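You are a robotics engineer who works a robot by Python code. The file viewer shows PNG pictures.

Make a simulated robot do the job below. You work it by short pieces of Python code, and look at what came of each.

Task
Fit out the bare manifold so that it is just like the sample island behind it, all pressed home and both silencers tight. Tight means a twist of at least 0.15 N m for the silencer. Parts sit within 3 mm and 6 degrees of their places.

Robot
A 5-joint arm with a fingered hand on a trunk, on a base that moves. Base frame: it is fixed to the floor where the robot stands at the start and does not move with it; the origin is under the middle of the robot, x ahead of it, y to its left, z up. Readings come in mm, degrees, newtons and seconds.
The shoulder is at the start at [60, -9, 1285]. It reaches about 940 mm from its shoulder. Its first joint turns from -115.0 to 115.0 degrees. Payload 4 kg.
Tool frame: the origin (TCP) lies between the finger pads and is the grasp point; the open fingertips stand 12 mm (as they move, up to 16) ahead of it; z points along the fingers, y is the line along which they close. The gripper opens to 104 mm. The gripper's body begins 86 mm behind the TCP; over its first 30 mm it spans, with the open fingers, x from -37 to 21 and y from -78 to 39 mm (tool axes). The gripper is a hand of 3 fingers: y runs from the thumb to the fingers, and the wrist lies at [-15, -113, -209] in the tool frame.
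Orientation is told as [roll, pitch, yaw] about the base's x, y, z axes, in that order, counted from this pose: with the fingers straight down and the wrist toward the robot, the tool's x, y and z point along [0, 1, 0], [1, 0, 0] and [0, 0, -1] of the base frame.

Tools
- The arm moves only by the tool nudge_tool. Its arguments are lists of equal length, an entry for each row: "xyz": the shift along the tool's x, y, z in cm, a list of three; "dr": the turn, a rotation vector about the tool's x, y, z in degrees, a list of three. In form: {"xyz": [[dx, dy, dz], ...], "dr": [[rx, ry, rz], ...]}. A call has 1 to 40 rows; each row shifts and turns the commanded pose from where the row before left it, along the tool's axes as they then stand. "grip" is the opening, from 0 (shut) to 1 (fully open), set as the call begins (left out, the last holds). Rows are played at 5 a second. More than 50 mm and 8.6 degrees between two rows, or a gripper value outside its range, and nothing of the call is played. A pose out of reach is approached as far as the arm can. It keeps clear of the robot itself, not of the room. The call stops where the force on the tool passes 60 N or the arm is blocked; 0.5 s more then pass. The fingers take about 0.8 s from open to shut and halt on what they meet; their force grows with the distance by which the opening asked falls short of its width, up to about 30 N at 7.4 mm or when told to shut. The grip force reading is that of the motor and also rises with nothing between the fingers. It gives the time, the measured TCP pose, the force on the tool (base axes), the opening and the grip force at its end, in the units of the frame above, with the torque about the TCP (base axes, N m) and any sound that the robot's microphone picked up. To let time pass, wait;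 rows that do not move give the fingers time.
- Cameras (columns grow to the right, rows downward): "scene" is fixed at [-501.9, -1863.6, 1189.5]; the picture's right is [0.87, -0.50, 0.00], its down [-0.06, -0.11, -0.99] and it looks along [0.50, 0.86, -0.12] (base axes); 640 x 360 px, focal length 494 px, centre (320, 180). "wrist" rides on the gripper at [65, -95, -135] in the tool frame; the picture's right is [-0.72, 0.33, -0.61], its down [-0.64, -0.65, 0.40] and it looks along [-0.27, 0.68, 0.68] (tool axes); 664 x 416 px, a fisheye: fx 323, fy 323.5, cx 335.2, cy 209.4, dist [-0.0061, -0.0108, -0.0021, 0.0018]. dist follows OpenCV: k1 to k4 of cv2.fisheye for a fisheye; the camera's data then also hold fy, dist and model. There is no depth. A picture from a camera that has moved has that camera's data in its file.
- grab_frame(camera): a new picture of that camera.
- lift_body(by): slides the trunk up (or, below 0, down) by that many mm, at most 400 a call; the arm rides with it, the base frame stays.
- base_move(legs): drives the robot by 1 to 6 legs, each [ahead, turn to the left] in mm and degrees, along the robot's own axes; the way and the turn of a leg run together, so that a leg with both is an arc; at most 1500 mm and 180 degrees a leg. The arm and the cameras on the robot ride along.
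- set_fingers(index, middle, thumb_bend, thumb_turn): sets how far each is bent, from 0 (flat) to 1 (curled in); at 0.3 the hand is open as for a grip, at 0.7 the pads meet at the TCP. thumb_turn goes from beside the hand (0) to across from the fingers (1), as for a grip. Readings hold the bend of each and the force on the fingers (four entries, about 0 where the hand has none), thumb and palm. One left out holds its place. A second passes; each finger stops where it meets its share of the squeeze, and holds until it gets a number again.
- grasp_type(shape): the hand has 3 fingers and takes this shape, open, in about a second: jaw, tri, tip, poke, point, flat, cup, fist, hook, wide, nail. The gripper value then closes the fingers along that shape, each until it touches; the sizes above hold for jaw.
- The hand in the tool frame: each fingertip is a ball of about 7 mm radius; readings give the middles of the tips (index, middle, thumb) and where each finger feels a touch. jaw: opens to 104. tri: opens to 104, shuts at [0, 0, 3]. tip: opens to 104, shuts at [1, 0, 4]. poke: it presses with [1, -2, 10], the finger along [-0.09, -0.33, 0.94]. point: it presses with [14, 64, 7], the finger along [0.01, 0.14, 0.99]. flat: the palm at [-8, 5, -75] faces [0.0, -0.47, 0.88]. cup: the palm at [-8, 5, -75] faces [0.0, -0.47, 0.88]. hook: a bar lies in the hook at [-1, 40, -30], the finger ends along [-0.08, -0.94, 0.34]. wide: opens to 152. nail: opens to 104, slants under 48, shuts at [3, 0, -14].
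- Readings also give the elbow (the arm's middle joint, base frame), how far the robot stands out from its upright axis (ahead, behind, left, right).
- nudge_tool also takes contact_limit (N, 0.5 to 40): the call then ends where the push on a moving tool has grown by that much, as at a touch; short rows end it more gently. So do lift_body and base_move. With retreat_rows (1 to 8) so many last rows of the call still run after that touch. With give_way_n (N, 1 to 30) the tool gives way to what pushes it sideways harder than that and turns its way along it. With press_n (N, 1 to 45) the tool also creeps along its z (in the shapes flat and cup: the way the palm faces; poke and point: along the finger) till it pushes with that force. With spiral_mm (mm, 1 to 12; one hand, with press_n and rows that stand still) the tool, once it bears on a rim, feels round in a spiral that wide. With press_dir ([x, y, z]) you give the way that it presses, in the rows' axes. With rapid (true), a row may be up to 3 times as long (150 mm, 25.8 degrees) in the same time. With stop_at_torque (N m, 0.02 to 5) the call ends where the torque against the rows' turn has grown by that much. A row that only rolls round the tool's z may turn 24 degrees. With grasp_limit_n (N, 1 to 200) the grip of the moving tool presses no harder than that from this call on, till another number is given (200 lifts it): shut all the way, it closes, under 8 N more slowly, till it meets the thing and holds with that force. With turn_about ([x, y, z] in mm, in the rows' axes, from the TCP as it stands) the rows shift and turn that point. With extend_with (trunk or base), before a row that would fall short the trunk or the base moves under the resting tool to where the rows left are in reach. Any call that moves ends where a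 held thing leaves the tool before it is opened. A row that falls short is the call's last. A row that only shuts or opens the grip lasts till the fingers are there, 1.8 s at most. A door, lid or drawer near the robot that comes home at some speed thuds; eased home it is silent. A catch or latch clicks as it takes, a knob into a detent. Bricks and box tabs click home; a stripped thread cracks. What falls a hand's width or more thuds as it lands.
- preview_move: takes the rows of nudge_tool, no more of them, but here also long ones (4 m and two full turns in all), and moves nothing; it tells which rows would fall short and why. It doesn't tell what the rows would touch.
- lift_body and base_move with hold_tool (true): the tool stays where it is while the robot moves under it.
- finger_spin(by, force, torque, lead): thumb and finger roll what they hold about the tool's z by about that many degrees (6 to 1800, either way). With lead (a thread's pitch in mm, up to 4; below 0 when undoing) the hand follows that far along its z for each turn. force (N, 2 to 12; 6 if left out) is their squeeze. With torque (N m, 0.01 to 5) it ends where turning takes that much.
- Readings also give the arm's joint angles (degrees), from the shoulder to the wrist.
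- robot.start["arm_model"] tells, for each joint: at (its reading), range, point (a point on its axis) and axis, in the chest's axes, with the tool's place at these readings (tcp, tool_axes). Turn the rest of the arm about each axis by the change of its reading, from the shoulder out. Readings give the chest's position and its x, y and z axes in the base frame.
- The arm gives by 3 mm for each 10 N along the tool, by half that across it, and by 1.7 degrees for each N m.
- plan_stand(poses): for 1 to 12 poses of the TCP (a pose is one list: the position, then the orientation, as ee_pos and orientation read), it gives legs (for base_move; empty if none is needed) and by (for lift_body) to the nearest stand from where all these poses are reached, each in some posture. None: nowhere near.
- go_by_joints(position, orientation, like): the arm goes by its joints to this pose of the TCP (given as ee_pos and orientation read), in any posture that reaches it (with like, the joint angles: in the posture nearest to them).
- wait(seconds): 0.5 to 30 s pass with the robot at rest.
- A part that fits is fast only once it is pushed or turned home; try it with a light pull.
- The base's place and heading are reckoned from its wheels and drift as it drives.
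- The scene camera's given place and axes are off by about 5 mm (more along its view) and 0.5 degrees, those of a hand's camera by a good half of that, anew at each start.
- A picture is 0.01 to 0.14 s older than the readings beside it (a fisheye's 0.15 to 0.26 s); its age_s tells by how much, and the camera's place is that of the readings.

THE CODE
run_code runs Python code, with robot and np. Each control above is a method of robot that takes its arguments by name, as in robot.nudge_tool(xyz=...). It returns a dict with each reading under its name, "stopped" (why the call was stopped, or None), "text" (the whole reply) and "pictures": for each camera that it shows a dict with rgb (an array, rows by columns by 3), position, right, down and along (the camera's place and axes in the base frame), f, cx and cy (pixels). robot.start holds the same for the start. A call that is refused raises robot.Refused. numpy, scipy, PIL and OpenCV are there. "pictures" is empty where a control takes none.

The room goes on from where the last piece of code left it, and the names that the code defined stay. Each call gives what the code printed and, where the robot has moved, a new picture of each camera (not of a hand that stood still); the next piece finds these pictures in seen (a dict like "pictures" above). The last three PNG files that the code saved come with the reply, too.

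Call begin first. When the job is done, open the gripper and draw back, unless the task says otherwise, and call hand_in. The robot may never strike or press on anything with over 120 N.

Request:
begin()

```text
The code runs in /workdir/runs/start0.
clock: 0.0
ee_pos: [349.7, 25.6, 614.7]
orientation: [9.4, -56.7, -4.2]
ft_force: [-0.1, 0.9, -0.2]
moment: [-0.02, -0.02, -0.04]
gripper_width: 103.8
grip_force: 0.1
shape: jaw
bend: [0.3, 0.3, 0.3, 0.97]
finger forces: [0.0, 0.0, 0.1, 0.0, 0.0, 0.1]
fingertips: [[5.5, 57.3, 3.8], [-11.4, 58.4, 4.3], [0.0, -58.3, 2.3]]
joint angles: [-3.4, 148.4, 0.0, 52.6, 0.0, -115.1, 5.2]
elbow: [206.5, -1.0, 974.2]
trunk travel left (down, up): [-798.0, 192.0]
robot x, y, heading: [0.9, -9.3, -0.1]
stands out: [396.0, 286.0, 326.0, 326.0]
chest position: [-0.3, -8.8, 1285.4]
chest axes: [[1.0, 0.0009, 0.0], [-0.0009, 1.0, -0.0001], [0.0, 0.0001, 1.0]]
at 0 s; pictures: scene, wrist
```

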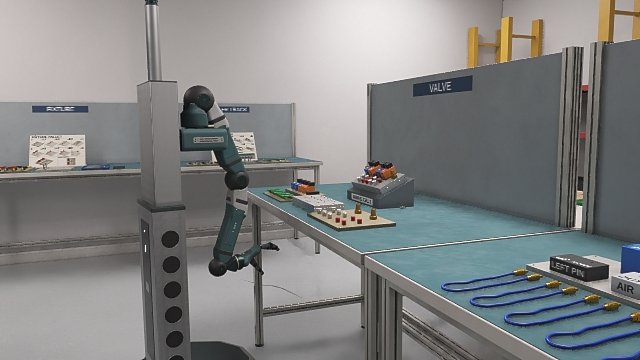

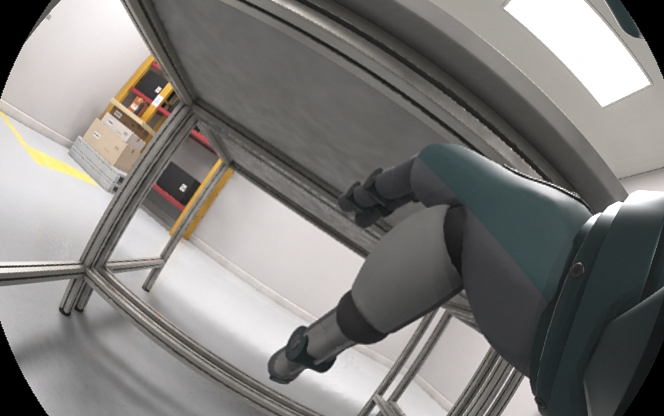

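```python
import pprint
s=robot.start
for k,v in s.items():
    if k!='pictures': print(k, v)
for k,v in s['pictures'].items():
    print(k,{a:b for a,b in v.items() if a!='rgb'})
from PIL import Image
im=Image.fromarray(s['pictures']['scene']['rgb'])
im.crop((240,140,440,250)).resize((1400,770),Image.LANCZOS).save('a.png')
print([m for m in dir(robot) if not m.startswith('_')])
```

```text
stopped None
text clock: 0.0
ee_pos: [349.7, 25.6, 614.7]
orientation: [9.4, -56.7, -4.2]
ft_force: [-0.1, 0.9, -0.2]
moment: [-0.02, -0.02, -0.04]
gripper_width: 103.8
grip_force: 0.1
shape: jaw
bend: [0.3, 0.3, 0.3, 0.97]
finger forces: [0.0, 0.0, 0.1, 0.0, 0.0, 0.1]
fingertips: [[5.5, 57.3, 3.8], [-11.4, 58.4, 4.3], [0.0, -58.3, 2.3]]
joint angles: [-3.4, 148.4, 0.0, 52.6, 0.0, -115.1, 5.2]
elbow: [206.5, -1.0, 974.2]
trunk travel left (down, up): [-798.0, 192.0]
robot x, y, heading: [0.9, -9.3, -0.1]
stands out: [396.0, 286.0, 326.0, 326.0]
chest position: [-0.3, -8.8, 1285.4]
chest axes: [[1.0, 0.0009, 0.0], [-0.0009, 1.0, -0.0001], [0.0, 0.0001, 1.0]]
clock 0.0
ee_pos [349.7, 25.6, 614.7]
orientation [9.4, -56.7, -4.2]
ft_force [-0.1, 0.9, -0.2]
moment [-0.02, -0.02, -0.04]
gripper_width 103.8
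grip_force 0.1
shape jaw
bend [0.3, 0.3, 0.3, 0.97]
finger forces [0.0, 0.0, 0.1, 0.0, 0.0, 0.1]
fingertips [[5.5, 57.3, 3.8], [-11.4, 58.4, 4.3], [0.0, -58.3, 2.3]]
joint angles [-3.4, 148.4, 0.0, 52.6, 0.0, -115.1, 5.2]
elbow [206.5, -1.0, 974.2]
trunk travel left (down, up) [-798.0, 192.0]
robot x, y, heading [0.9, -9.3, -0.1]
stands out [396.0, 286.0, 326.0, 326.0]
chest position [-0.3, -8.8, 1285.4]
chest axes [[1.0, 0.0009, 0.0], [-0.0009, 1.0, -0.0001], [0.0, 0.0001, 1.0]]
arm_model {'at': [-3.36, 148.4, 0.0, 52.55, 0.0, -115.08, 5.22], 'range': [[-112.0, 112.0], [-18.0, 155.0], [0.0, 0.0], [2.0, 147.0], [0.0, 0.0], [-115.0, 115.0], [-172.0, 172.0]], 'point': [[60.0, -0.1, -99.9], [60.0, -0.1, 0.1], [113.3, 3.0, -86.6], [205.8, 8.5, -308.6], [200.1, 8.2, -427.9], [114.0, 3.1, -653.1], [183.7, 7.2, -648.1]], 'axis': [[0.0, 0.0001, -1.0], [-0.0586, 0.9983, 0.0001], [0.0, 0.0, 0.0], [-0.0586, 0.9983, 0.0001], [0.0, 0.0, 0.0], [-0.0586, 0.9983, 0.0001], [0.9957, 0.0585, 0.072]], 'slides': [False, False, False, False, False, False, False], 'tcp': [349.7, 35.2, -669.8], 'tool_axes': [[-0.0649, 0.9937, 0.0908], [0.5463, -0.0408, 0.8366], [0.8351, 0.1039, -0.5402]]}
scene {'position': array([ -501.9, -1863.6,  1189.5]), 'right': array([ 0.866, -0.5  ,  0.   ]), 'down': array([-0.0623, -0.108 , -0.9922]), 'along': array([ 0.4961,  0.8593, -0.1247]), 'f': 494.5, 'cx': 320.0, 'cy': 180.0, 'age_s': 0.036}
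wrist {'position': array([182.1,  79.7, 614.6]), 'right': array([-0.2861, -0.7916,  0.54  ]), 'down': array([ 0.0216, -0.5687, -0.8222]), 'along': array([ 0.958 , -0.2236,  0.1798]), 'f': 323.0, 'cx': 335.2, 'cy': 209.4, 'fy': 323.5, 'dist': array([-0.0061, -0.0108, -0.0021,  0.0018]), 'model': 'fisheye', 'age_s': 0.259}
['Refused', 'start']
at 0 s; pictures: a.png
```

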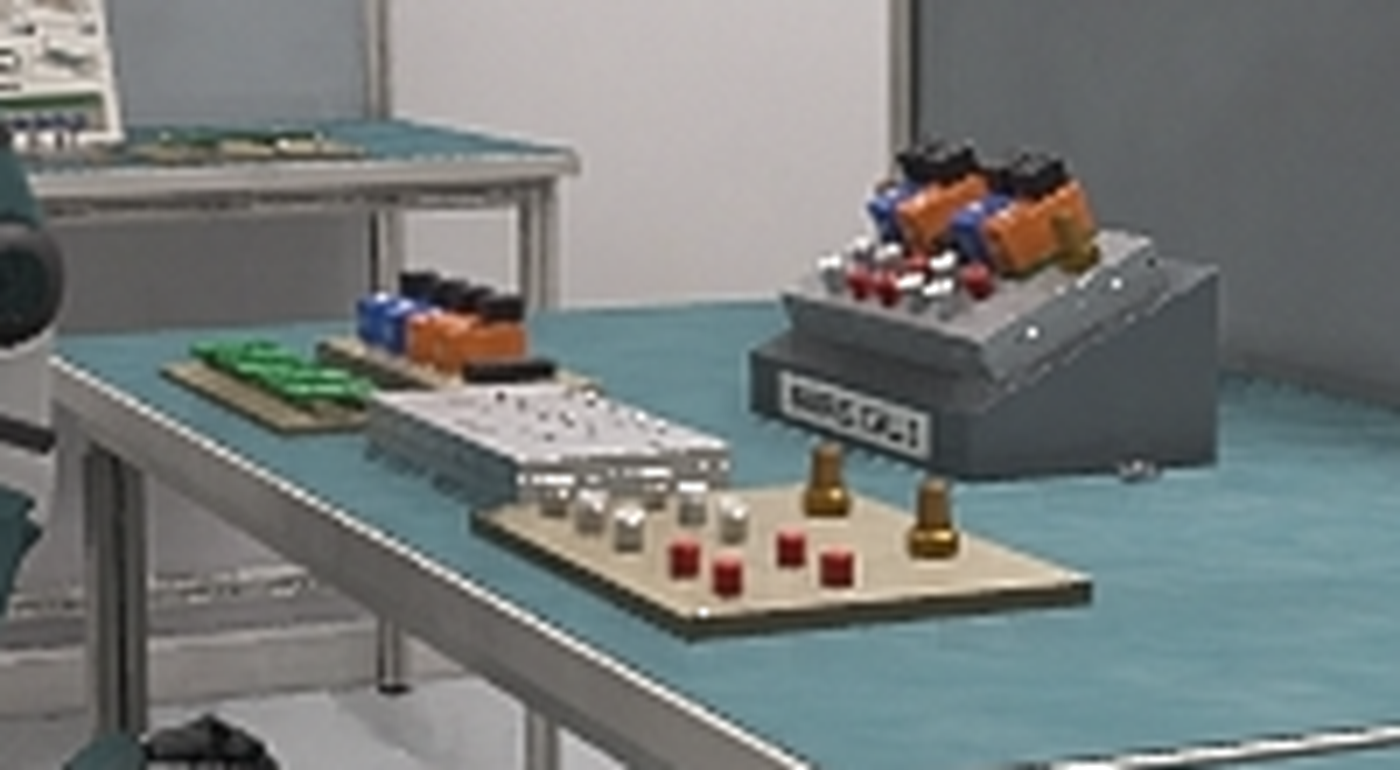

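```python
import cv2, time
from PIL import Image, ImageDraw
from scipy.spatial.transform import Rotation as Rot
R0=np.array([[0,1,0],[1,0,0],[0,0,-1.]]).T
def ori2R(o): return Rot.from_euler('xyz',o,degrees=True).as_matrix()@R0
def R2ori(R): return Rot.from_matrix(R@R0.T).as_euler('xyz',degrees=True)
print(ori2R(s['orientation']).T)
last=s
def show(r,keys=('stopped','ee_pos','orientation','ft_force','moment','gripper_width','grip_force','joint angles','robot x, y, heading')):
    global last
    last=r
    print({k:r.get(k) for k in keys})
r=robot.base_move(legs=[[-250,0]]); print(r['text']); last=r
print(robot.plan_stand(poses=[[200,-9,1050,0,0,0]])['text'])
```

```text
[[-0.06388768  0.99392038  0.08966968]
 [ 0.5475484  -0.04020944  0.83580736]
 [ 0.83433153  0.10249628 -0.54165063]]
clock: 1.9
ee_pos: [95.4, 26.8, 614.8]
orientation: [9.5, -56.8, -4.0]
ft_force: [0.5, 0.1, -0.3]
moment: [0.01, 0.0, -0.03]
gripper_width: 103.8
grip_force: 0.1
shape: jaw
bend: [0.3, 0.3, 0.3, 0.97]
finger forces: [0.0, 0.0, 0.0, 0.0, 0.0, 0.0]
fingertips: [[5.5, 57.3, 3.8], [-11.4, 58.4, 4.3], [0.0, -58.3, 2.3]]
joint angles: [-3.4, 148.4, 0.0, 52.5, 0.0, -115.1, 5.2]
elbow: [-49.2, -3.6, 976.5]
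trunk travel left (down, up): [-798.0, 192.0]
robot x, y, heading: [-255.7, -11.2, 0.1]
stands out: [397.0, 286.0, 326.0, 326.0]
chest position: [-253.7, -8.8, 1285.3]
chest axes: [[1.0, 0.0048, -0.0006], [-0.0048, 1.0, -0.0001], [0.0006, 0.0001, 1.0]]
legs: [[0.0, -15.0]]
by: 0.0
at 2 s; pictures: scene, wrist
```

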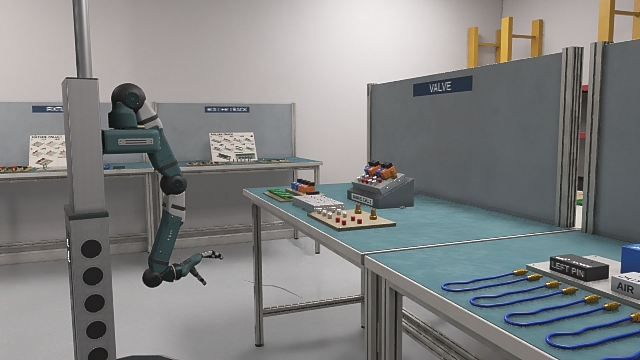

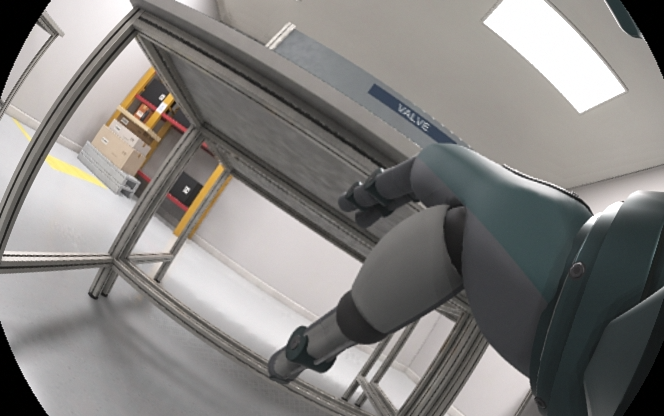

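```python
AM=s['arm_model']
IDX=[0,1,3,5,6]
def fk_chest(q):
    R=np.eye(3); t=np.zeros(3); pts=[]
    for i in IDX:
        a=np.array(AM['axis'][i]); a=a/np.linalg.norm(a); p=np.array(AM['point'][i])
        Ri=Rot.from_rotvec(a*np.radians(q[i]-AM['at'][i])).as_matrix()
        pts.append(R@p+t)
        t=R@(p-Ri@p)+t; R=R@Ri
    return R@np.array(AM['tcp'])+t, R@np.array(AM['tool_axes']).T, pts
def chest(r):
    return np.array(r['chest position']), np.array(r['chest axes']).T
def fk(q,r):
    c,C=chest(r); p,R,pts=fk_chest(q)
    return C@p+c, C@R, [C@x+c for x in pts]
p,R,pts=fk(last['joint angles'],last); print(p,R2ori(R),pts)
from scipy.optimize import least_squares
def ik_z(p,z,r,q0=None,yref=None):
    lo=[AM['range'][i][0] for i in IDX]; hi=[AM['range'][i][1] for i in IDX]
    def mk(x):
        q=np.zeros(7); q[IDX]=x; return q
    def f(x):
        pp,R,_=fk(mk(x),r); return np.r_[pp-p,300*(R[:,2]-z)]
    x0=np.array([0,60,90,0,0.]) if q0 is None else np.clip(np.array(q0)[IDX],np.array(lo)+.1,np.array(hi)-.1)
    o=least_squares(f,x0,bounds=(lo,hi))
    q=mk(o.x); return q,fk(q,r)[1],np.linalg.norm(o.fun)
for P in ([200,-9,1050],[200,-9,950],[250,-9,850],[350,-9,850],[150,-9,850],[450,-9,850]):
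    q,R,e=ik_z(np.array(P,float),np.array([0,0,-1.]),last); print(P,q.round(1),R2ori(R).round(1),round(e,2))
```

```text
[ 95.72509669  28.22255819 615.48980149] [  9.5089448  -56.82204068  -3.92769098] [array([-193.75946,   -8.62199, 1185.36401]), array([-193.69946698,   -8.61199004, 1285.36401   ]), array([-4.81324735e+01,  7.58736584e-01,  9.76575674e+02]), array([-139.80912477,   -5.16115325,  632.05099157]), array([-70.13501444,  -0.67784311, 637.09406509])]
[200, -9, 1050] [  2.5  19.9   0.  144.8   0.  -21.8   0. ] [-0.   0.  -2.2] 0.0
[200, -9, 950] [  2.5  41.5   0.  140.1   0.  -38.7   0. ] [-0.   0.  -2.2] 0.0
[250, -9, 850] [  2.3  61.3   0.  122.4   0.  -40.7   0. ] [-0.  0. -2.] 0.0
[350, -9, 850] [  1.9  64.2   0.  104.1   0.  -25.4   0. ] [-0.   0.  -1.6] 0.0
[150, -9, 850] [  2.8  63.3   0.  137.3   0.  -57.7   0. ] [-0.   0.  -2.6] 0.0
[450, -9, 850] [ 1.6 71.6  0.  81.   0.  -9.6  0. ] [-0.   0.  -1.4] 0.0
at 2 s; pictures: none, as the robot has not moved
```

```python
def pose(r=None):
    r=r or last
    return np.array(r['ee_pos'],float), ori2R(r['orientation'])
def rows_from(p0,R0_,poses):
    xyz=[];dr=[]
    for p,R in poses:
        xyz.append((R0_.T@(p-p0)/10).tolist()); dr.append(Rot.from_matrix(R0_.T@R).as_rotvec(degrees=True).tolist())
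        p0,R0_=p,R
    return xyz,dr
p0,Rc=pose()
z0=Rc[:,2]; z1=np.array([0,0,-1.]); P1=np.array([200,-9,1080.])
q=last['joint angles']; ps=[]
for t in np.linspace(0,1,21)[1:]:
    z=(1-t)*z0+t*z1; z/=np.linalg.norm(z); P=(1-t)*p0+t*P1
    q,R,e=ik_z(P,z,last,q); ps.append((P,R)); print(P.round(),q.round(),round(e,1))
xyz,dr=rows_from(p0,Rc,ps)
print(robot.preview_move(xyz=xyz,dr=dr)['text'])
```

```text
[101.  25. 638.] [  -2.  142.    0.   62.    0. -115.    7.] 15.1
[106.  23. 661.] [  -2.  134.    0.   74.    0. -115.    8.] 24.4
[111.  21. 685.] [  -1.  127.    0.   85.    0. -115.    9.] 27.9
[116.  20. 708.] [  -1.  120.    0.   95.    0. -115.    9.] 26.9
[122.  18. 731.] [  -1.  115.    0.  103.    0. -115.    8.] 22.5
[127.  16. 754.] [  -0.  109.    0.  110.    0. -115.    8.] 15.5
[132.  14. 778.] [  -0.  104.    0.  117.    0. -115.    7.] 6.4
[137.  12. 801.] [  -0.   99.    0.  123.    0. -114.    7.] 0.0
[142.  11. 824.] [   0.   93.    0.  129.    0. -110.    6.] 0.0
[148.   9. 847.] [   0.   86.    0.  134.    0. -105.    6.] 0.0
[153.   7. 871.] [   1.   79.    0.  139.    0. -100.    6.] 0.0
[158.   5. 894.] [  1.  71.   0. 143.   0. -93.   5.] 0.0
[163.   4. 917.] [  1.  63.   0. 146.   0. -85.   5.] 0.0
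[169.   2. 940.] [  1.  56.   0. 147.   0. -76.   4.] 6.7
[174.  -0. 964.] [  2.  48.   0. 147.   0. -64.   3.] 15.1
[179.  -2. 987.] [  2.  39.   0. 147.   0. -53.   3.] 18.1
[ 184.   -4. 1010.] [  2.  32.   0. 147.   0. -42.   2.] 16.1
[ 190.   -5. 1033.] [  2.  25.   0. 147.   0. -33.   1.] 10.4
[ 195.   -7. 1057.] [  2.  19.   0. 147.   0. -25.   1.] 1.8
[ 200.   -9. 1080.] [  3.  14.   0. 145.   0. -16.   0.] 0.0
would fall short: row 1, 2, 3, 4, 5, 6, 7, 8, 9, 10, 11, 12, 13, 14, 15, 16, 17, 18, 19, 20 (row 1: joint 4 at its end (1 is at the shoulder); short by 23.0 mm and 4.0 degrees; another posture of the arm reaches the last pose; with extend_with the robot looks for a place from which the rows are in reach)
fingertips at the last pose, as now bent (base frame): [[258.0, -5.0, 1078.0], [258.0, -22.0, 1077.0], [140.0, -7.0, 1079.0]]
at 2 s; pictures: scene, wrist
```

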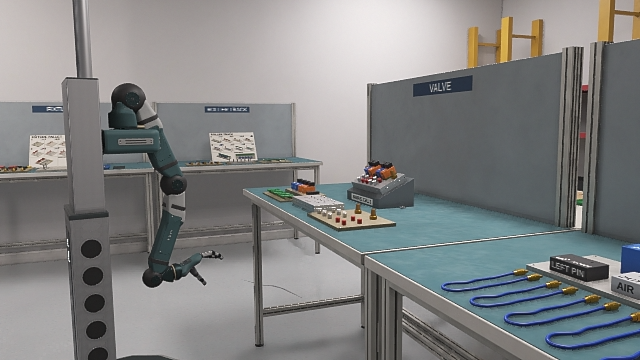

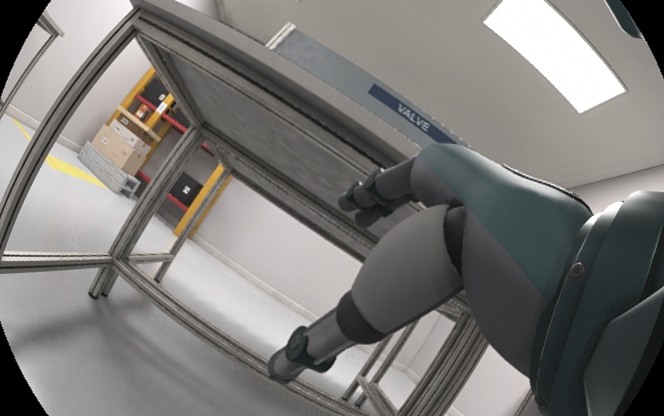

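```python
q0=np.array(last['joint angles']); q1,R1,e=ik_z(np.array([220,-9,1050.]),z1,last)
ps=[]
for t in np.linspace(0,1,26)[1:]:
    q=(1-t)*q0+t*q1; P,R,_=fk(q,last); ps.append((P,R))
print(np.array([p for p,_ in ps]).round())
xyz,dr=rows_from(p0,Rc,ps)
print(robot.preview_move(xyz=xyz,dr=dr)['text'])
```

```text
[[ 131.   29.  618.]
 [ 164.   29.  623.]
 [ 196.   30.  630.]
 [ 226.   29.  640.]
 [ 253.   29.  652.]
 [ 278.   28.  666.]
 [ 300.   26.  681.]
 [ 320.   25.  699.]
 [ 337.   23.  718.]
 [ 351.   21.  738.]
 [ 362.   19.  760.]
 [ 370.   17.  782.]
 [ 375.   14.  805.]
 [ 377.   12.  828.]
 [ 376.   10.  851.]
 [ 372.    7.  875.]
 [ 365.    5.  898.]
 [ 356.    2.  921.]
 [ 343.    0.  943.]
 [ 328.   -2.  964.]
 [ 311.   -4.  984.]
 [ 291.   -5. 1003.]
 [ 269.   -7. 1020.]
 [ 246.   -8. 1036.]
 [ 220.   -9. 1050.]]
every row is in reach
fingertips at the last pose, as now bent (base frame): [[278.0, -5.0, 1048.0], [278.0, -22.0, 1047.0], [161.0, -7.0, 1049.0]]
at 2 s; pictures: scene, wrist
```

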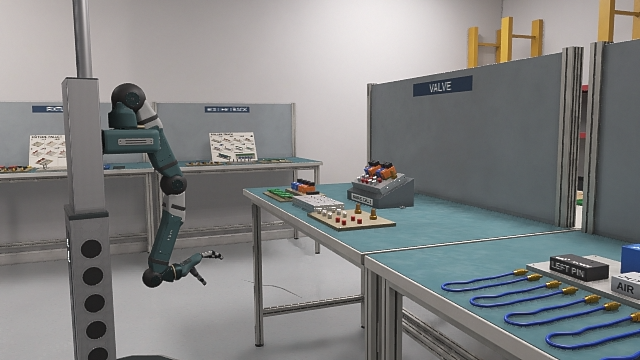

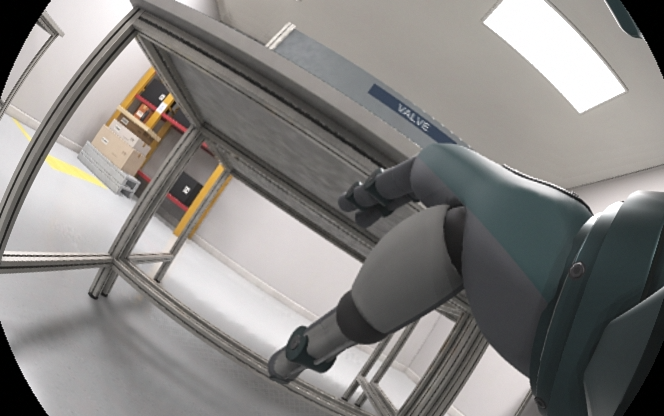

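```python
q=last['joint angles']; ps=[]; P1=np.array([230,-9,1060.])
for t in np.linspace(0,1,21)[1:]:
    z=(1-t)*z0+t*z1; z/=np.linalg.norm(z); P=(1-t)*p0+t*P1
    q,R,e=ik_z(P,z,last,q); q[5]=max(q[5],-113); q[3]=min(q[3],145); P,R,_=fk(q,last); ps.append((P,R))
print(np.array([p for p,_ in ps]).round().tolist())
xyz,dr=rows_from(p0,Rc,ps)
t=robot.preview_move(xyz=xyz,dr=dr)['text']; print(t)
if 'every row is in reach' in t:
    r=robot.nudge_tool(xyz=xyz,dr=dr); show(r)
```

```text
[[108.0, 24.0, 618.0], [119.0, 22.0, 637.0], [127.0, 20.0, 661.0], [132.0, 18.0, 686.0], [136.0, 17.0, 712.0], [138.0, 16.0, 738.0], [140.0, 14.0, 765.0], [149.0, 12.0, 793.0], [156.0, 11.0, 815.0], [163.0, 9.0, 837.0], [169.0, 7.0, 860.0], [176.0, 5.0, 882.0], [183.0, 4.0, 904.0], [190.0, 2.0, 926.0], [196.0, -0.0, 949.0], [206.0, -2.0, 972.0], [210.0, -4.0, 993.0], [217.0, -5.0, 1015.0], [223.0, -7.0, 1038.0], [230.0, -9.0, 1060.0]]
every row is in reach
fingertips at the last pose, as now bent (base frame): [[288.0, -5.0, 1058.0], [288.0, -22.0, 1057.0], [171.0, -7.0, 1059.0]]
{'stopped': None, 'ee_pos': [229.9, -6.2, 1060.5], 'orientation': [0.3, 0.1, -2.2], 'ft_force': [1.0, 0.2, -0.1], 'moment': [0.01, 0.0, 0.04], 'gripper_width': 103.8, 'grip_force': 0.0, 'joint angles': [2.0, 20.7, 0.0, 139.2, 0.0, -16.9, 0.4], 'robot x, y, heading': [-255.6, -11.2, 0.1]}
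at 6 s; pictures: scene, wrist
```

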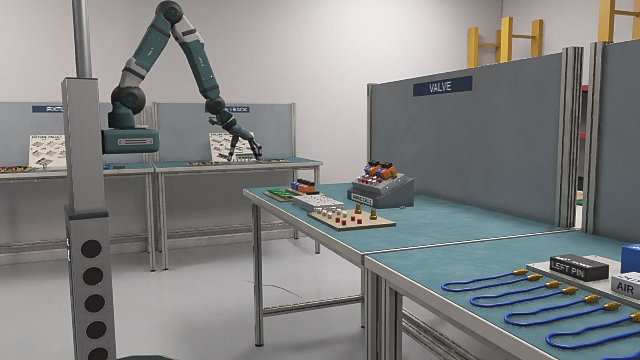

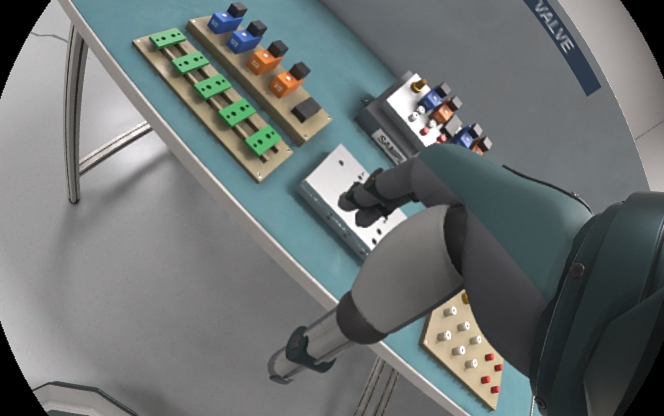

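```python
def camM(c): return np.array([c['right'],c['down'],c['along']],float)
def proj(c,P):
    P=np.asarray(P,float); X=(P-np.array(c['position']))@camM(c).T
    if c.get('model')=='fisheye':
        rr=np.hypot(X[...,0],X[...,1]); th=np.arctan2(rr,X[...,2]); k=c['dist']
        td=th*(1+k[0]*th**2+k[1]*th**4+k[2]*th**6+k[3]*th**8); sc=td/np.maximum(rr,1e-9)
        return np.stack([c['cx']+c['f']*sc*X[...,0],c['cy']+c['fy']*sc*X[...,1]],-1)
    return np.stack([c['cx']+c['f']*X[...,0]/X[...,2],c['cy']+c['f']*X[...,1]/X[...,2]],-1)
def ray(c,uv):
    uv=np.asarray(uv,float)
    if c.get('model')=='fisheye':
        x=(uv[...,0]-c['cx'])/c['f']; y=(uv[...,1]-c['cy'])/c['fy']; td=np.hypot(x,y); th=td.copy(); k=c['dist']
        for _ in range(12): th=td/(1+k[0]*th**2+k[1]*th**4+k[2]*th**6+k[3]*th**8)
        sc=np.sin(th)/np.maximum(td,1e-9); d=np.stack([x*sc,y*sc,np.cos(th)],-1)
    else:
        d=np.stack([(uv[...,0]-c['cx'])/c['f'],(uv[...,1]-c['cy'])/c['f'],np.ones(uv.shape[:-1])],-1)
    d=d@camM(c); return d/np.linalg.norm(d,axis=-1,keepdims=True)
def onz(c,uv,z):
    d=ray(c,uv); o=np.array(c['position']); return o+d*((z-o[2])/d[...,2])[...,None]
def tri(obs):
    A=np.zeros((3,3)); b=np.zeros(3)
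    for c,uv in obs:
        d=ray(c,uv); M=np.eye(3)-np.outer(d,d); A+=M; b+=M@np.array(c['position'])
    P=np.linalg.solve(A,b); return P,[round(float(np.linalg.norm(proj(c,P)-np.array(uv))),1) for c,uv in obs]
def topdown(c,z,x0,x1,y0,y1,sc=2,grid=50,name=None):
    # up = +x, left = +y
    H=int((x1-x0)*sc); W=int((y1-y0)*sc)
    X=x1-(np.arange(H)+.5)/sc; Y=y1-(np.arange(W)+.5)/sc
    P=np.stack(np.broadcast_arrays(X[:,None],Y[None,:],z),-1)
    uv=proj(c,P).astype(np.float32)
    im=Image.fromarray(cv2.remap(c['rgb'],uv[...,0],uv[...,1],cv2.INTER_CUBIC))
    if grid:
        d=ImageDraw.Draw(im,'RGBA')
        for x in np.arange(np.ceil(x0/grid)*grid,x1,grid):
            d.line([(0,(x1-x)*sc),(W,(x1-x)*sc)],fill=(255,255,0,70)); d.text((2,(x1-x)*sc),str(int(x)),fill=(255,255,0,255))
        for y in np.arange(np.ceil(y0/grid)*grid,y1,grid):
            d.line([((y1-y)*sc,0),((y1-y)*sc,H)],fill=(255,255,0,70)); d.text(((y1-y)*sc+2,2),str(int(y)),fill=(255,255,0,255))
    if name: im.save(name)
    return im
def crop(c,box,sc,name=None):
    im=Image.fromarray(c['rgb']).crop(box); im=im.resize((im.width*sc,im.height*sc),Image.BICUBIC)
    if name: im.save(name)
    return im
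V={}
V['a']=seen['wrist']
print(tri([(seen['wrist'],(260,182)),(seen['scene'],(281,202))]))
print(tri([(seen['wrist'],(496,408)),(seen['scene'],(338.5,230.5))]))
topdown(V['a'],830,280,800,-550,400,1.5,name='a.png')
crop(V['a'],(120,0,520,280),3,'b.png')
```

```text
(array([416.0803305 ,  38.33886464, 839.84667259]), [11.7, 3.8])
(array([ 304.83117684, -602.3784693 ,  857.6924509 ]), [8.0, 5.5])
at 6 s; pictures: a.png, b.png
```

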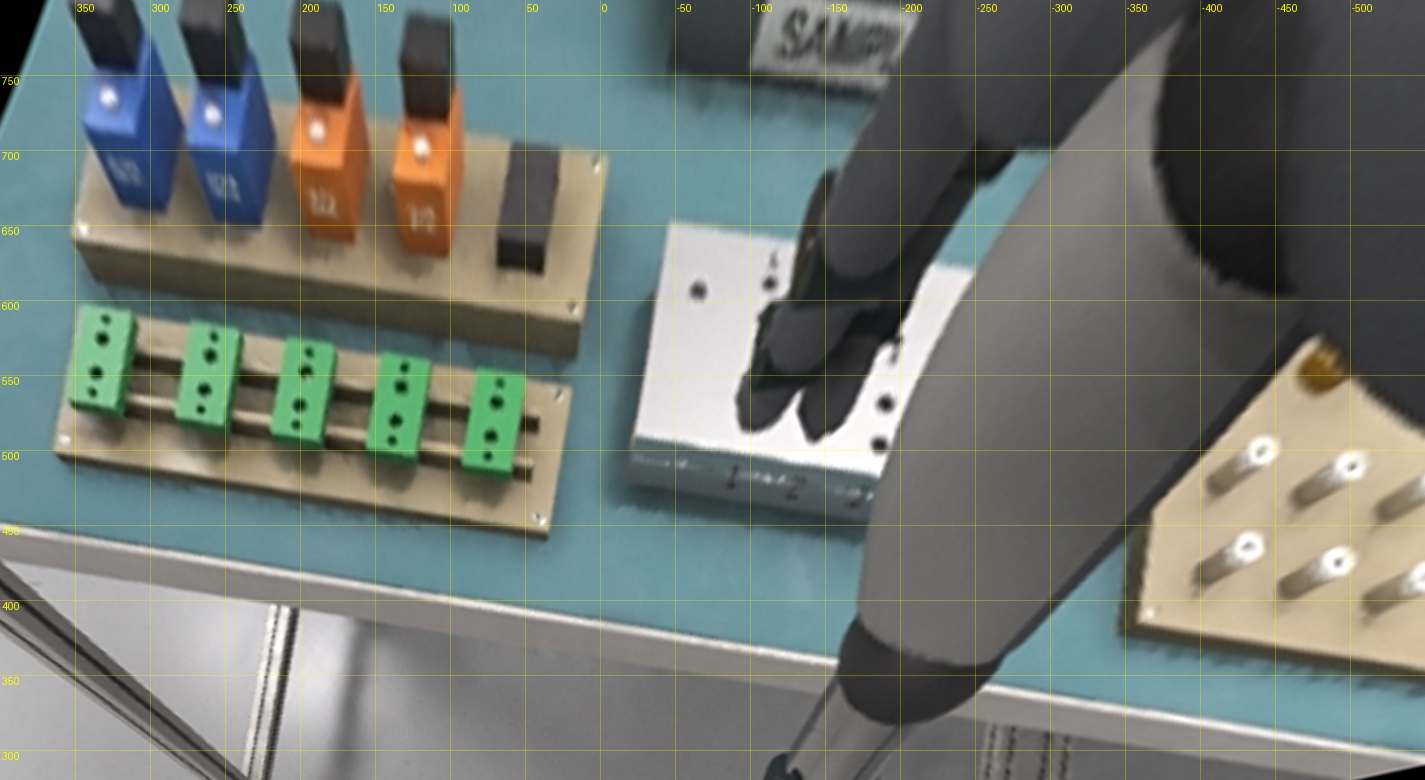

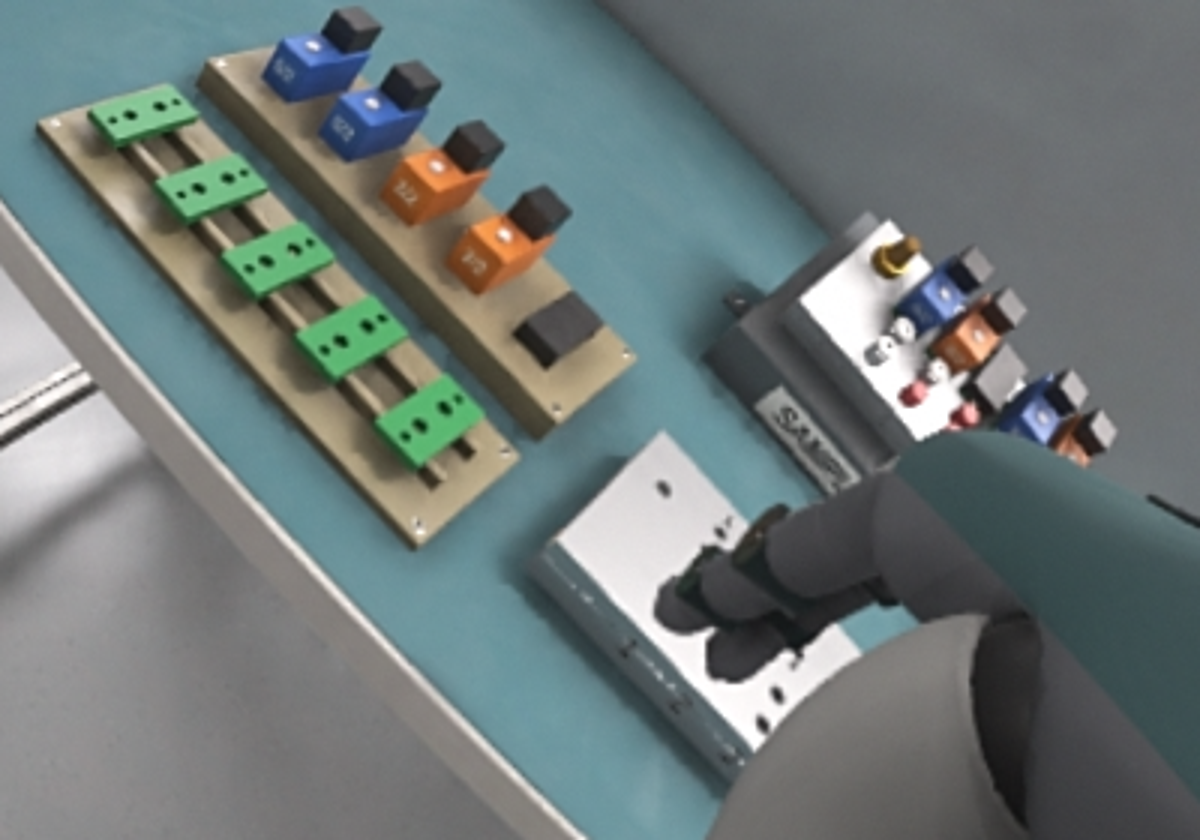

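```python
DOWN=np.array([0,0,-1.])
def path_to(P,z=DOWN,step=30,r=None,n=None):
    r=r or last
    p0,Rc=pose(r); P=np.array(P,float); z=np.array(z,float); z/=np.linalg.norm(z); z0=Rc[:,2]
    ang=np.degrees(np.arccos(np.clip(z0@z,-1,1)))
    n=n or int(max(1,np.ceil(np.linalg.norm(P-p0)/step),np.ceil(ang/4)))
    q=r['joint angles']; ps=[]
    pf,Rf,_=fk(q,r); off=pf-p0
    for t in np.linspace(0,1,n+1)[1:]:
        zz=(1-t)*z0+t*z; zz/=np.linalg.norm(zz); PP=(1-t)*p0+t*P
        q,R,e=ik_z(PP+off,zz,r,q)
        if e>1: raise Exception(f'unreachable {PP} {q} {e}')
        ps.append((PP,R))
    return rows_from(p0,Rc,ps)
def goto(P,z=DOWN,step=30,quiet=False,n=None,**kw):
    global last
    xyz,dr=path_to(P,z,step,n=n)
    r=robot.nudge_tool(xyz=xyz,dr=dr,**kw); last=r
    if not quiet or r['stopped']: show(r)
    return r
def snap(name=None):
    robot.wait(seconds=0.5)
    r=robot.grab_frame(camera='wrist'); c=dict(r['pictures']['wrist']); c['r']={k:v for k,v in r.items() if k!='pictures'}
    if name: V[name]=c
    return c
goto([330,-200,1060]); c=snap('b'); print(c['r'].keys())
goto([480,-250,1060]); snap('c')
goto([480,-100,1060]); snap('d')
for k in 'bc': crop(V[k],(0,0,664,416),2,k+'.png')
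```

```text
{'stopped': None, 'ee_pos': [334.0, -200.3, 1059.4], 'orientation': [0.0, 0.2, -21.1], 'ft_force': [0.1, -0.5, 0.8], 'moment': [0.0, 0.04, 0.0], 'gripper_width': 103.8, 'grip_force': 0.1, 'joint angles': [21.6, 34.2, 0.0, 112.4, 0.0, -3.4, -0.1], 'robot x, y, heading': [-255.6, -11.2, 0.1]}
dict_keys(['stopped', 'text', 'taken'])
{'stopped': None, 'ee_pos': [476.3, -251.6, 1062.6], 'orientation': [0.0, -0.1, -21.1], 'ft_force': [0.8, -0.7, -0.4], 'moment': [0.0, 0.0, 0.0], 'gripper_width': 103.8, 'grip_force': 0.2, 'joint angles': [21.3, 53.5, 0.0, 73.8, 0.0, 15.7, 0.1], 'robot x, y, heading': [-255.6, -11.2, 0.1]}
{'stopped': None, 'ee_pos': [480.2, -100.5, 1059.2], 'orientation': [-0.3, -0.1, -8.6], 'ft_force': [0.2, 0.6, 0.5], 'moment': [-0.01, -0.02, -0.01], 'gripper_width': 103.8, 'grip_force': 0.0, 'joint angles': [9.3, 48.6, 0.0, 84.0, 0.0, 10.4, -0.4], 'robot x, y, heading': [-255.6, -11.2, 0.1]}
at 14 s; pictures: scene, wrist, b.png, c.png
```

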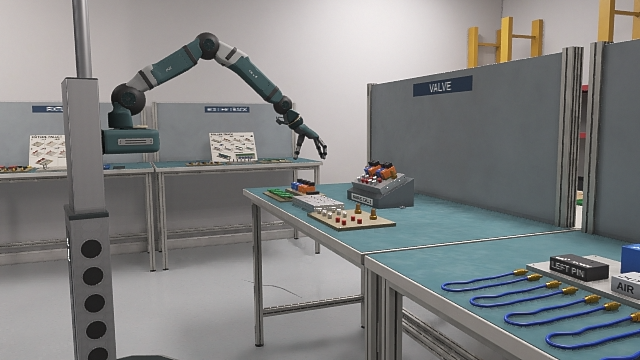

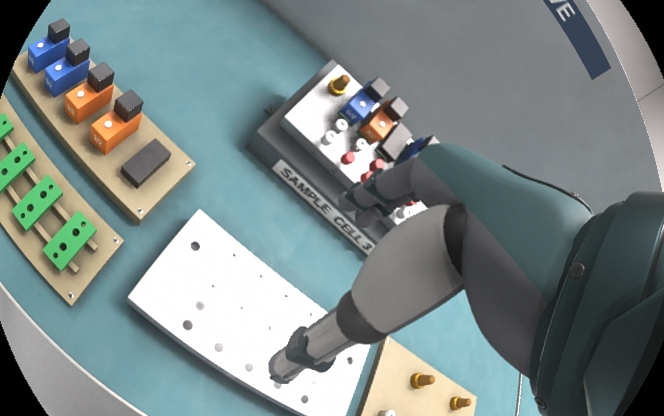

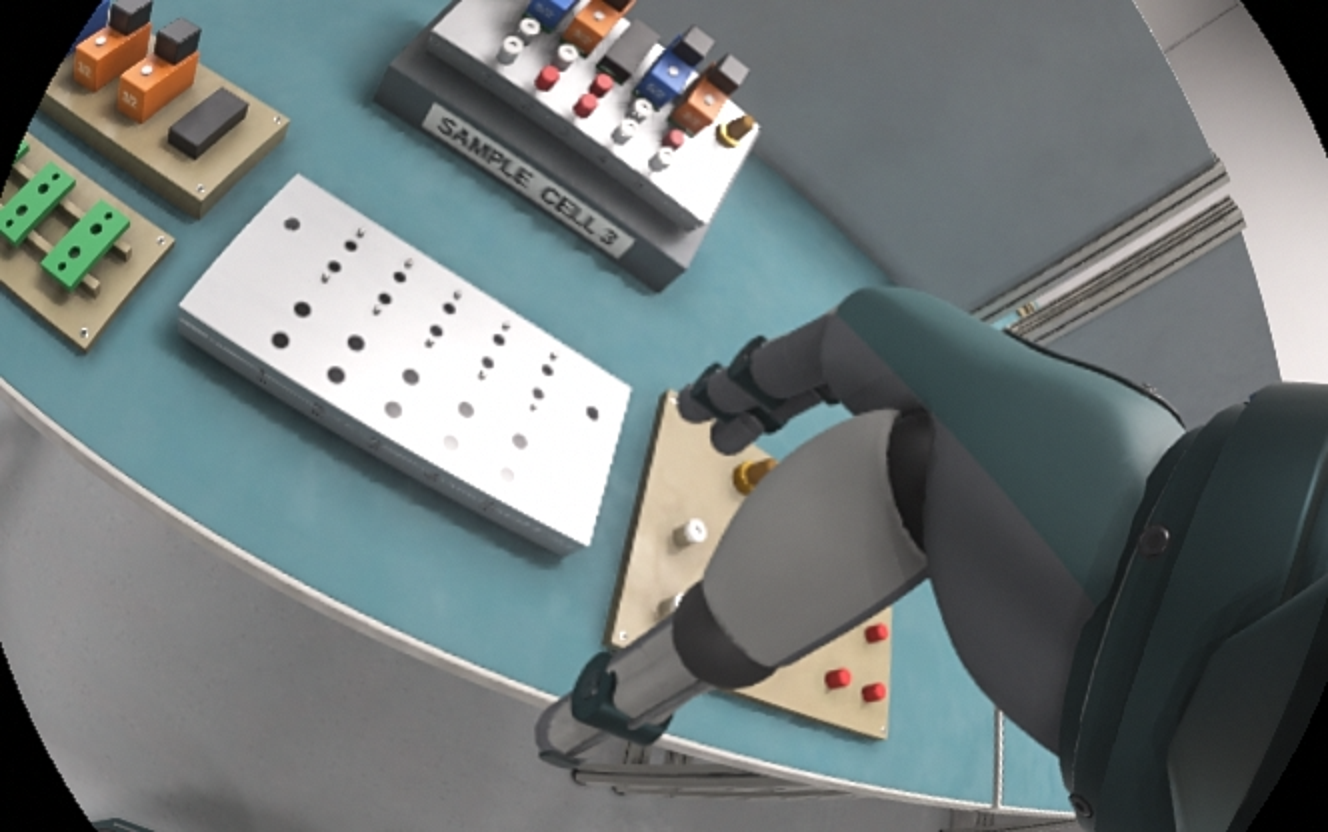

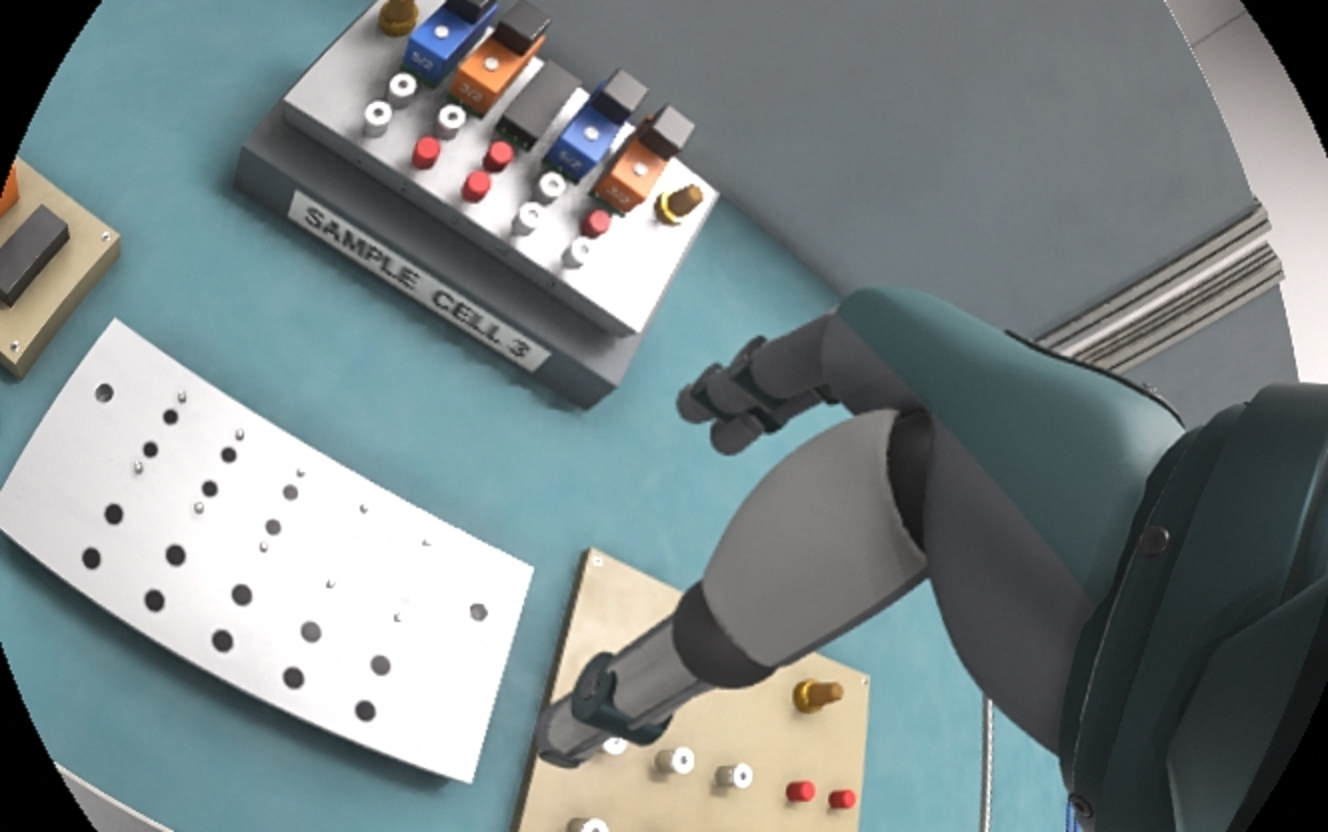

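```python
def snap(name=None,w=0.5):
    global last
    last=robot.wait(seconds=w)
    r=robot.grab_frame(camera='wrist'); c=dict(r['pictures']['wrist']); c['r']={k:v for k,v in last.items() if k!='pictures'}
    if name: V[name]=c
    return c
for k in 'bcd': print(V[k]['position'])
c=snap('d2'); print(last['text']); print(c['position'])
h=lambda u,v:((u-0.5)/2,(v-0.5)/2)
pairs={'silL':[h(292,224),h(104,393)],'silR':[h(592,413),h(478,611)],'f1':[h(280,340),h(92,558)],'r1':[h(302,309),h(114,514)],'f5':[h(507,474),h(365,711)],'r5':[h(519,441),h(380,665)],'cornerFR':[h(588,546),h(472,783)],'cornerBL':[h(300,175),h(115,318)],'cornerBR':[h(631,388),h(534,568)],'valvetray':[h(289,120),h(121,236)],'ftray':[h(668,391),h(590,547)]}
for k,(a,b) in pairs.items(): print(k,tri([(V['b'],a),(V['c'],b)]))
```

```text
[ 268.  -104.5 1194.5]
[ 410.1 -157.3 1196.6]
[ 395.3  -22.  1194. ]
clock: 14.1
ee_pos: [480.1, -100.1, 1059.2]
orientation: [-0.3, -0.1, -8.6]
ft_force: [-0.2, -0.9, 0.7]
mean force: [0.02, -0.08, 0.11]
moment: [-0.01, -0.01, 0.0]
gripper_width: 103.8
grip_force: 0.1
shape: jaw
bend: [0.3, 0.3, 0.3, 0.97]
finger forces: [0.0, 0.0, 0.1, 0.0, 0.2, 0.0]
fingertips: [[5.5, 57.3, 3.8], [-11.4, 58.4, 4.3], [0.0, -58.3, 2.3]]
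joint angles: [9.2, 48.6, 0.0, 84.0, 0.0, 10.4, -0.4]
elbow: [82.3, -53.1, 1480.3]
trunk travel left (down, up): [-798.0, 192.0]
robot x, y, heading: [-255.6, -11.2, 0.1]
stands out: [808.0, 286.0, 326.0, 326.0]
chest position: [-253.7, -10.1, 1284.0]
chest axes: [[1.0, 0.0049, -0.0001], [-0.0049, 1.0, -0.0001], [0.0001, 0.0001, 1.0]]
[ 395.3  -22.  1194. ]
silL (array([529.68712707, -48.27870976, 884.87676181]), [0.3, 0.3])
silR (array([ 492.77044465, -270.07158178,  885.24319787]), [0.2, 0.2])
f1 (array([453.63627325, -74.97921467, 884.89537683]), [0.4, 0.5])
r1 (array([477.02262262, -78.9264339 , 885.48675125]), [0.4, 0.4])
f5 (array([ 428.68850392, -219.83365342,  887.82116831]), [0.3, 0.3])
r5 (array([ 452.41537601, -223.82917056,  886.49979131]), [0.3, 0.3])
cornerFR (array([ 403.80018978, -278.28144036,  884.89185996]), [0.2, 0.3])
cornerBL (array([568.2515172 , -34.32228798, 886.27553307]), [0.3, 0.4])
cornerBR (array([ 524.73706828, -297.70903396,  886.20291182]), [0.5, 0.6])
valvetray (array([6.25615723e+02, 3.18270045e-01, 8.71562818e+02]), [0.6, 0.8])
ftray (array([ 557.55723124, -345.58886004,  862.71967877]), [0.0, 0.1])
at 14 s; pictures: scene, wrist
```

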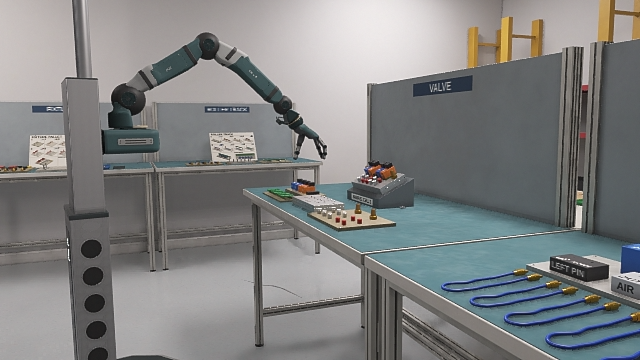

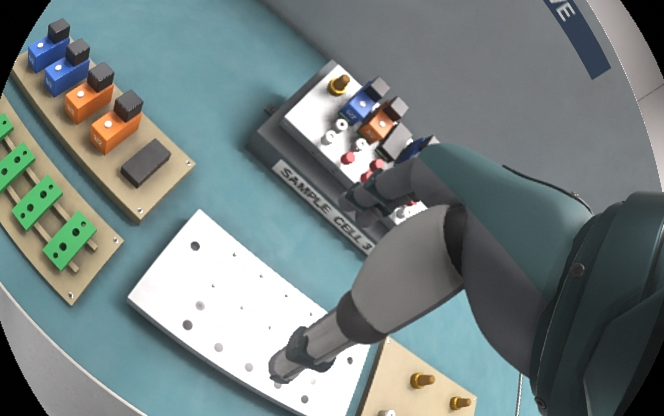

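```python
goto([250,-50,1080])
r=robot.base_move(legs=[[0,-16.5],[177,0],[0,97]]); show(r); print(r['chest position'],r['chest axes'],r['stands out'])
```

```text
{'stopped': None, 'ee_pos': [249.1, -51.4, 1083.9], 'orientation': [0.2, -0.5, -7.5], 'ft_force': [-1.2, -0.3, -0.1], 'moment': [-0.01, 0.01, 0.03], 'gripper_width': 103.8, 'grip_force': 0.1, 'joint angles': [7.7, 18.5, 0.0, 135.9, 0.0, -11.7, 0.2], 'robot x, y, heading': [-255.6, -11.2, 0.1]}
{'stopped': None, 'ee_pos': [43.0, 429.7, 1082.7], 'orientation': [-0.2, -0.2, 73.4], 'ft_force': [-0.3, -0.2, 0.8], 'moment': [0.0, 0.01, 0.0], 'gripper_width': 103.8, 'grip_force': 0.0, 'joint angles': [7.7, 18.4, 0.0, 135.6, 0.0, -11.1, -0.3], 'robot x, y, heading': [-80.0, -59.7, 80.9]}
[-82.9, -59.9, 1285.5] [[0.1588, 0.9873, 0.0], [-0.9873, 0.1588, -0.0001], [-0.0001, 0.0, 1.0]] [578.0, 286.0, 326.0, 326.0]
at 23 s; pictures: scene, wrist
```

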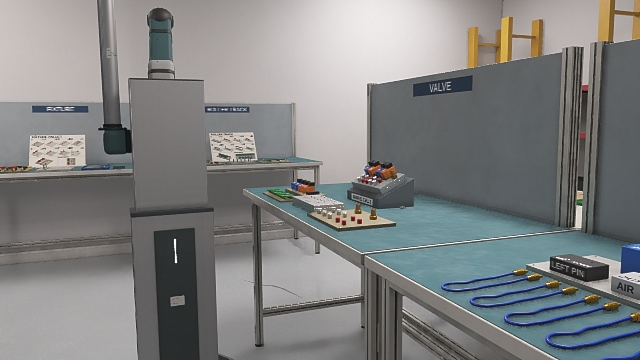

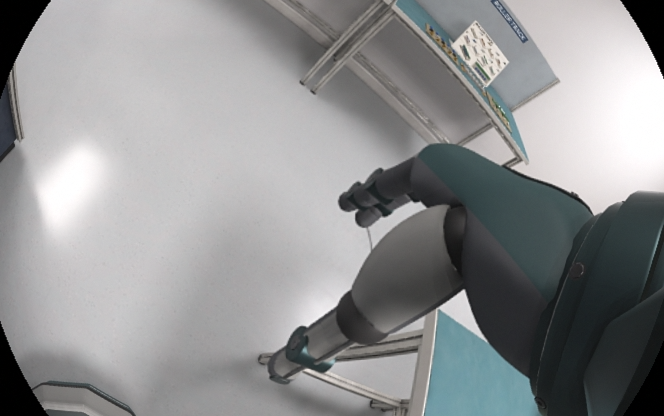

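```python
q0=np.array(last['joint angles']); ps=[]
p0,Rc=pose(); pf,Rf,_=fk(q0,last); print(pf-p0)
for t in np.linspace(0,1,21)[1:]:
    q=q0.copy(); q[0]=(1-t)*q0[0]+t*90; P,R,_=fk(q,last); ps.append((P,R))
xyz,dr=rows_from(pf,Rf,ps)
t=robot.preview_move(xyz=xyz,dr=dr)['text']; print(t)
if 'every row is in reach' in t:
    r=robot.nudge_tool(xyz=xyz,dr=dr); show(r)
    r=robot.nudge_tool(xyz=[[0,0,0]]*3,dr=[[0,0,0]]*3); show(r)
    r=robot.nudge_tool(xyz=[[0,0,0]]*3,dr=[[0,0,0]]*3); show(r)
```

```text
[-1.5030255   0.19060388  1.80964466]
every row is in reach
fingertips at the last pose, as now bent (base frame): [[429.0, -59.0, 1081.0], [427.0, -76.0, 1080.0], [312.0, -47.0, 1082.0]]
{'stopped': None, 'ee_pos': [374.7, -58.1, 1084.1], 'orientation': [-0.3, 0.0, -8.9], 'ft_force': [-0.2, -0.6, -0.1], 'moment': [-0.02, 0.01, 0.02], 'gripper_width': 103.8, 'grip_force': 0.0, 'joint angles': [90.0, 18.8, 0.0, 134.7, 0.0, -10.5, -0.4], 'robot x, y, heading': [-80.0, -59.7, 80.8]}
{'stopped': None, 'ee_pos': [374.5, -58.6, 1084.2], 'orientation': [-0.3, 0.0, -8.9], 'ft_force': [-0.3, 0.1, 0.3], 'moment': [0.01, 0.0, 0.01], 'gripper_width': 103.8, 'grip_force': 0.0, 'joint angles': [90.1, 18.8, 0.0, 134.7, 0.0, -10.5, -0.5], 'robot x, y, heading': [-80.0, -59.7, 80.8]}
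{'stopped': None, 'ee_pos': [374.5, -58.6, 1084.2], 'orientation': [-0.3, 0.0, -8.9], 'ft_force': [-0.2, 0.8, -0.1], 'moment': [0.0, 0.02, 0.01], 'gripper_width': 103.8, 'grip_force': 0.2, 'joint angles': [90.1, 18.8, 0.0, 134.7, 0.0, -10.5, -0.5], 'robot x, y, heading': [-80.0, -59.7, 80.8]}
at 29 s; pictures: scene, wrist
```

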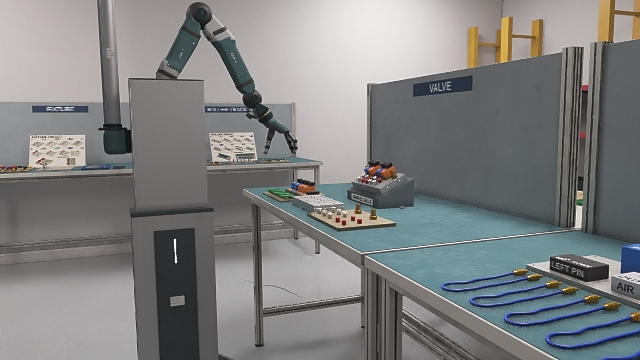

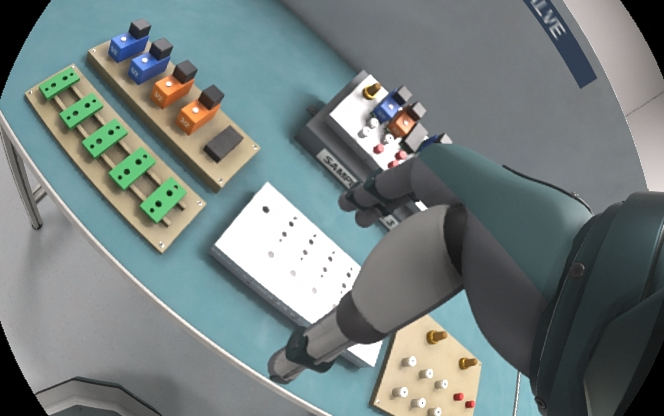

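```python
def pv():
    t=robot.preview_move(xyz=[[0,0,0]],dr=[[0,0,0]]); return t
t=pv(); print(t.keys(), t['text'])
p,R=pose(); print((np.array(last['fingertips'])@R.T+p).round(1))
for P in ([374.5,-58.6,1064],[374.5,-58.6,1044],[394.5,-58.6,1044],[394.5,-78.6,1044],[394.5,-78.6,1044],[394.5,-78.6,1043],[395.5,-78.6,1043],[395.5,-79.6,1043]):
    r=goto(P,quiet=True); a=r['ee_pos']; last=robot.wait(seconds=.5); print(P,a,last['ee_pos'],last['orientation'],last['chest position'],(fk(last['joint angles'],last)[0]-pose()[0]).round(1))
```

```text
dict_keys(['stopped', 'text', 'every row is in reach', 'fingertips at the last pose, as now bent (base frame)', 'pictures']) every row is in reach
fingertips at the last pose, as now bent (base frame): [[429.0, -59.0, 1081.0], [427.0, -76.0, 1080.0], [312.0, -47.0, 1082.0]]
[[ 432.   -62.1 1080.4]
 [ 430.4  -78.9 1080. ]
 [ 316.9  -49.6 1081.9]]
[374.5, -58.6, 1064] [373.6, -57.7, 1063.1] [373.5, -58.1, 1063.2] [0.1, -0.3, -9.4] [-82.7, -60.0, 1285.5] [-1.8 -0.3  2.7]
[374.5, -58.6, 1044] [373.5, -58.3, 1043.6] [373.0, -58.4, 1043.8] [0.0, 0.4, -9.4] [-83.0, -59.9, 1285.5] [-2.9 -0.5 -0. ]
[394.5, -58.6, 1044] [392.4, -56.9, 1045.3] [392.8, -57.0, 1045.1] [-0.1, -0.1, -8.7] [-82.9, -60.0, 1285.5] [-0.8 -0.7 -0.2]
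[394.5, -78.6, 1044] [393.9, -76.8, 1042.5] [393.8, -77.1, 1042.8] [0.0, -0.2, -11.3] [-82.7, -59.8, 1285.5] [-1.5 -0.4  0.6]
[394.5, -78.6, 1044] [397.2, -78.9, 1045.3] [397.0, -78.9, 1045.2] [0.1, -0.2, -11.6] [-82.7, -60.0, 1285.5] [-2.6 -0.7  0.6]
[394.5, -78.6, 1043] [393.4, -79.2, 1042.3] [393.6, -79.1, 1042.4] [0.1, -0.2, -11.6] [-82.7, -59.9, 1285.5] [-2.1 -0.7  0.7]
[395.5, -78.6, 1043] [395.6, -79.3, 1044.3] [395.4, -79.4, 1044.5] [-0.2, 0.7, -11.2] [-82.7, -60.0, 1285.5] [-2.2 -0.3 -0.5]
[395.5, -79.6, 1043] [396.1, -77.9, 1042.6] [396.2, -77.9, 1042.6] [0.1, -0.1, -11.5] [-82.7, -60.0, 1285.5] [-2.1 -1.7  0.1]
at 38 s; pictures: scene, wrist
```

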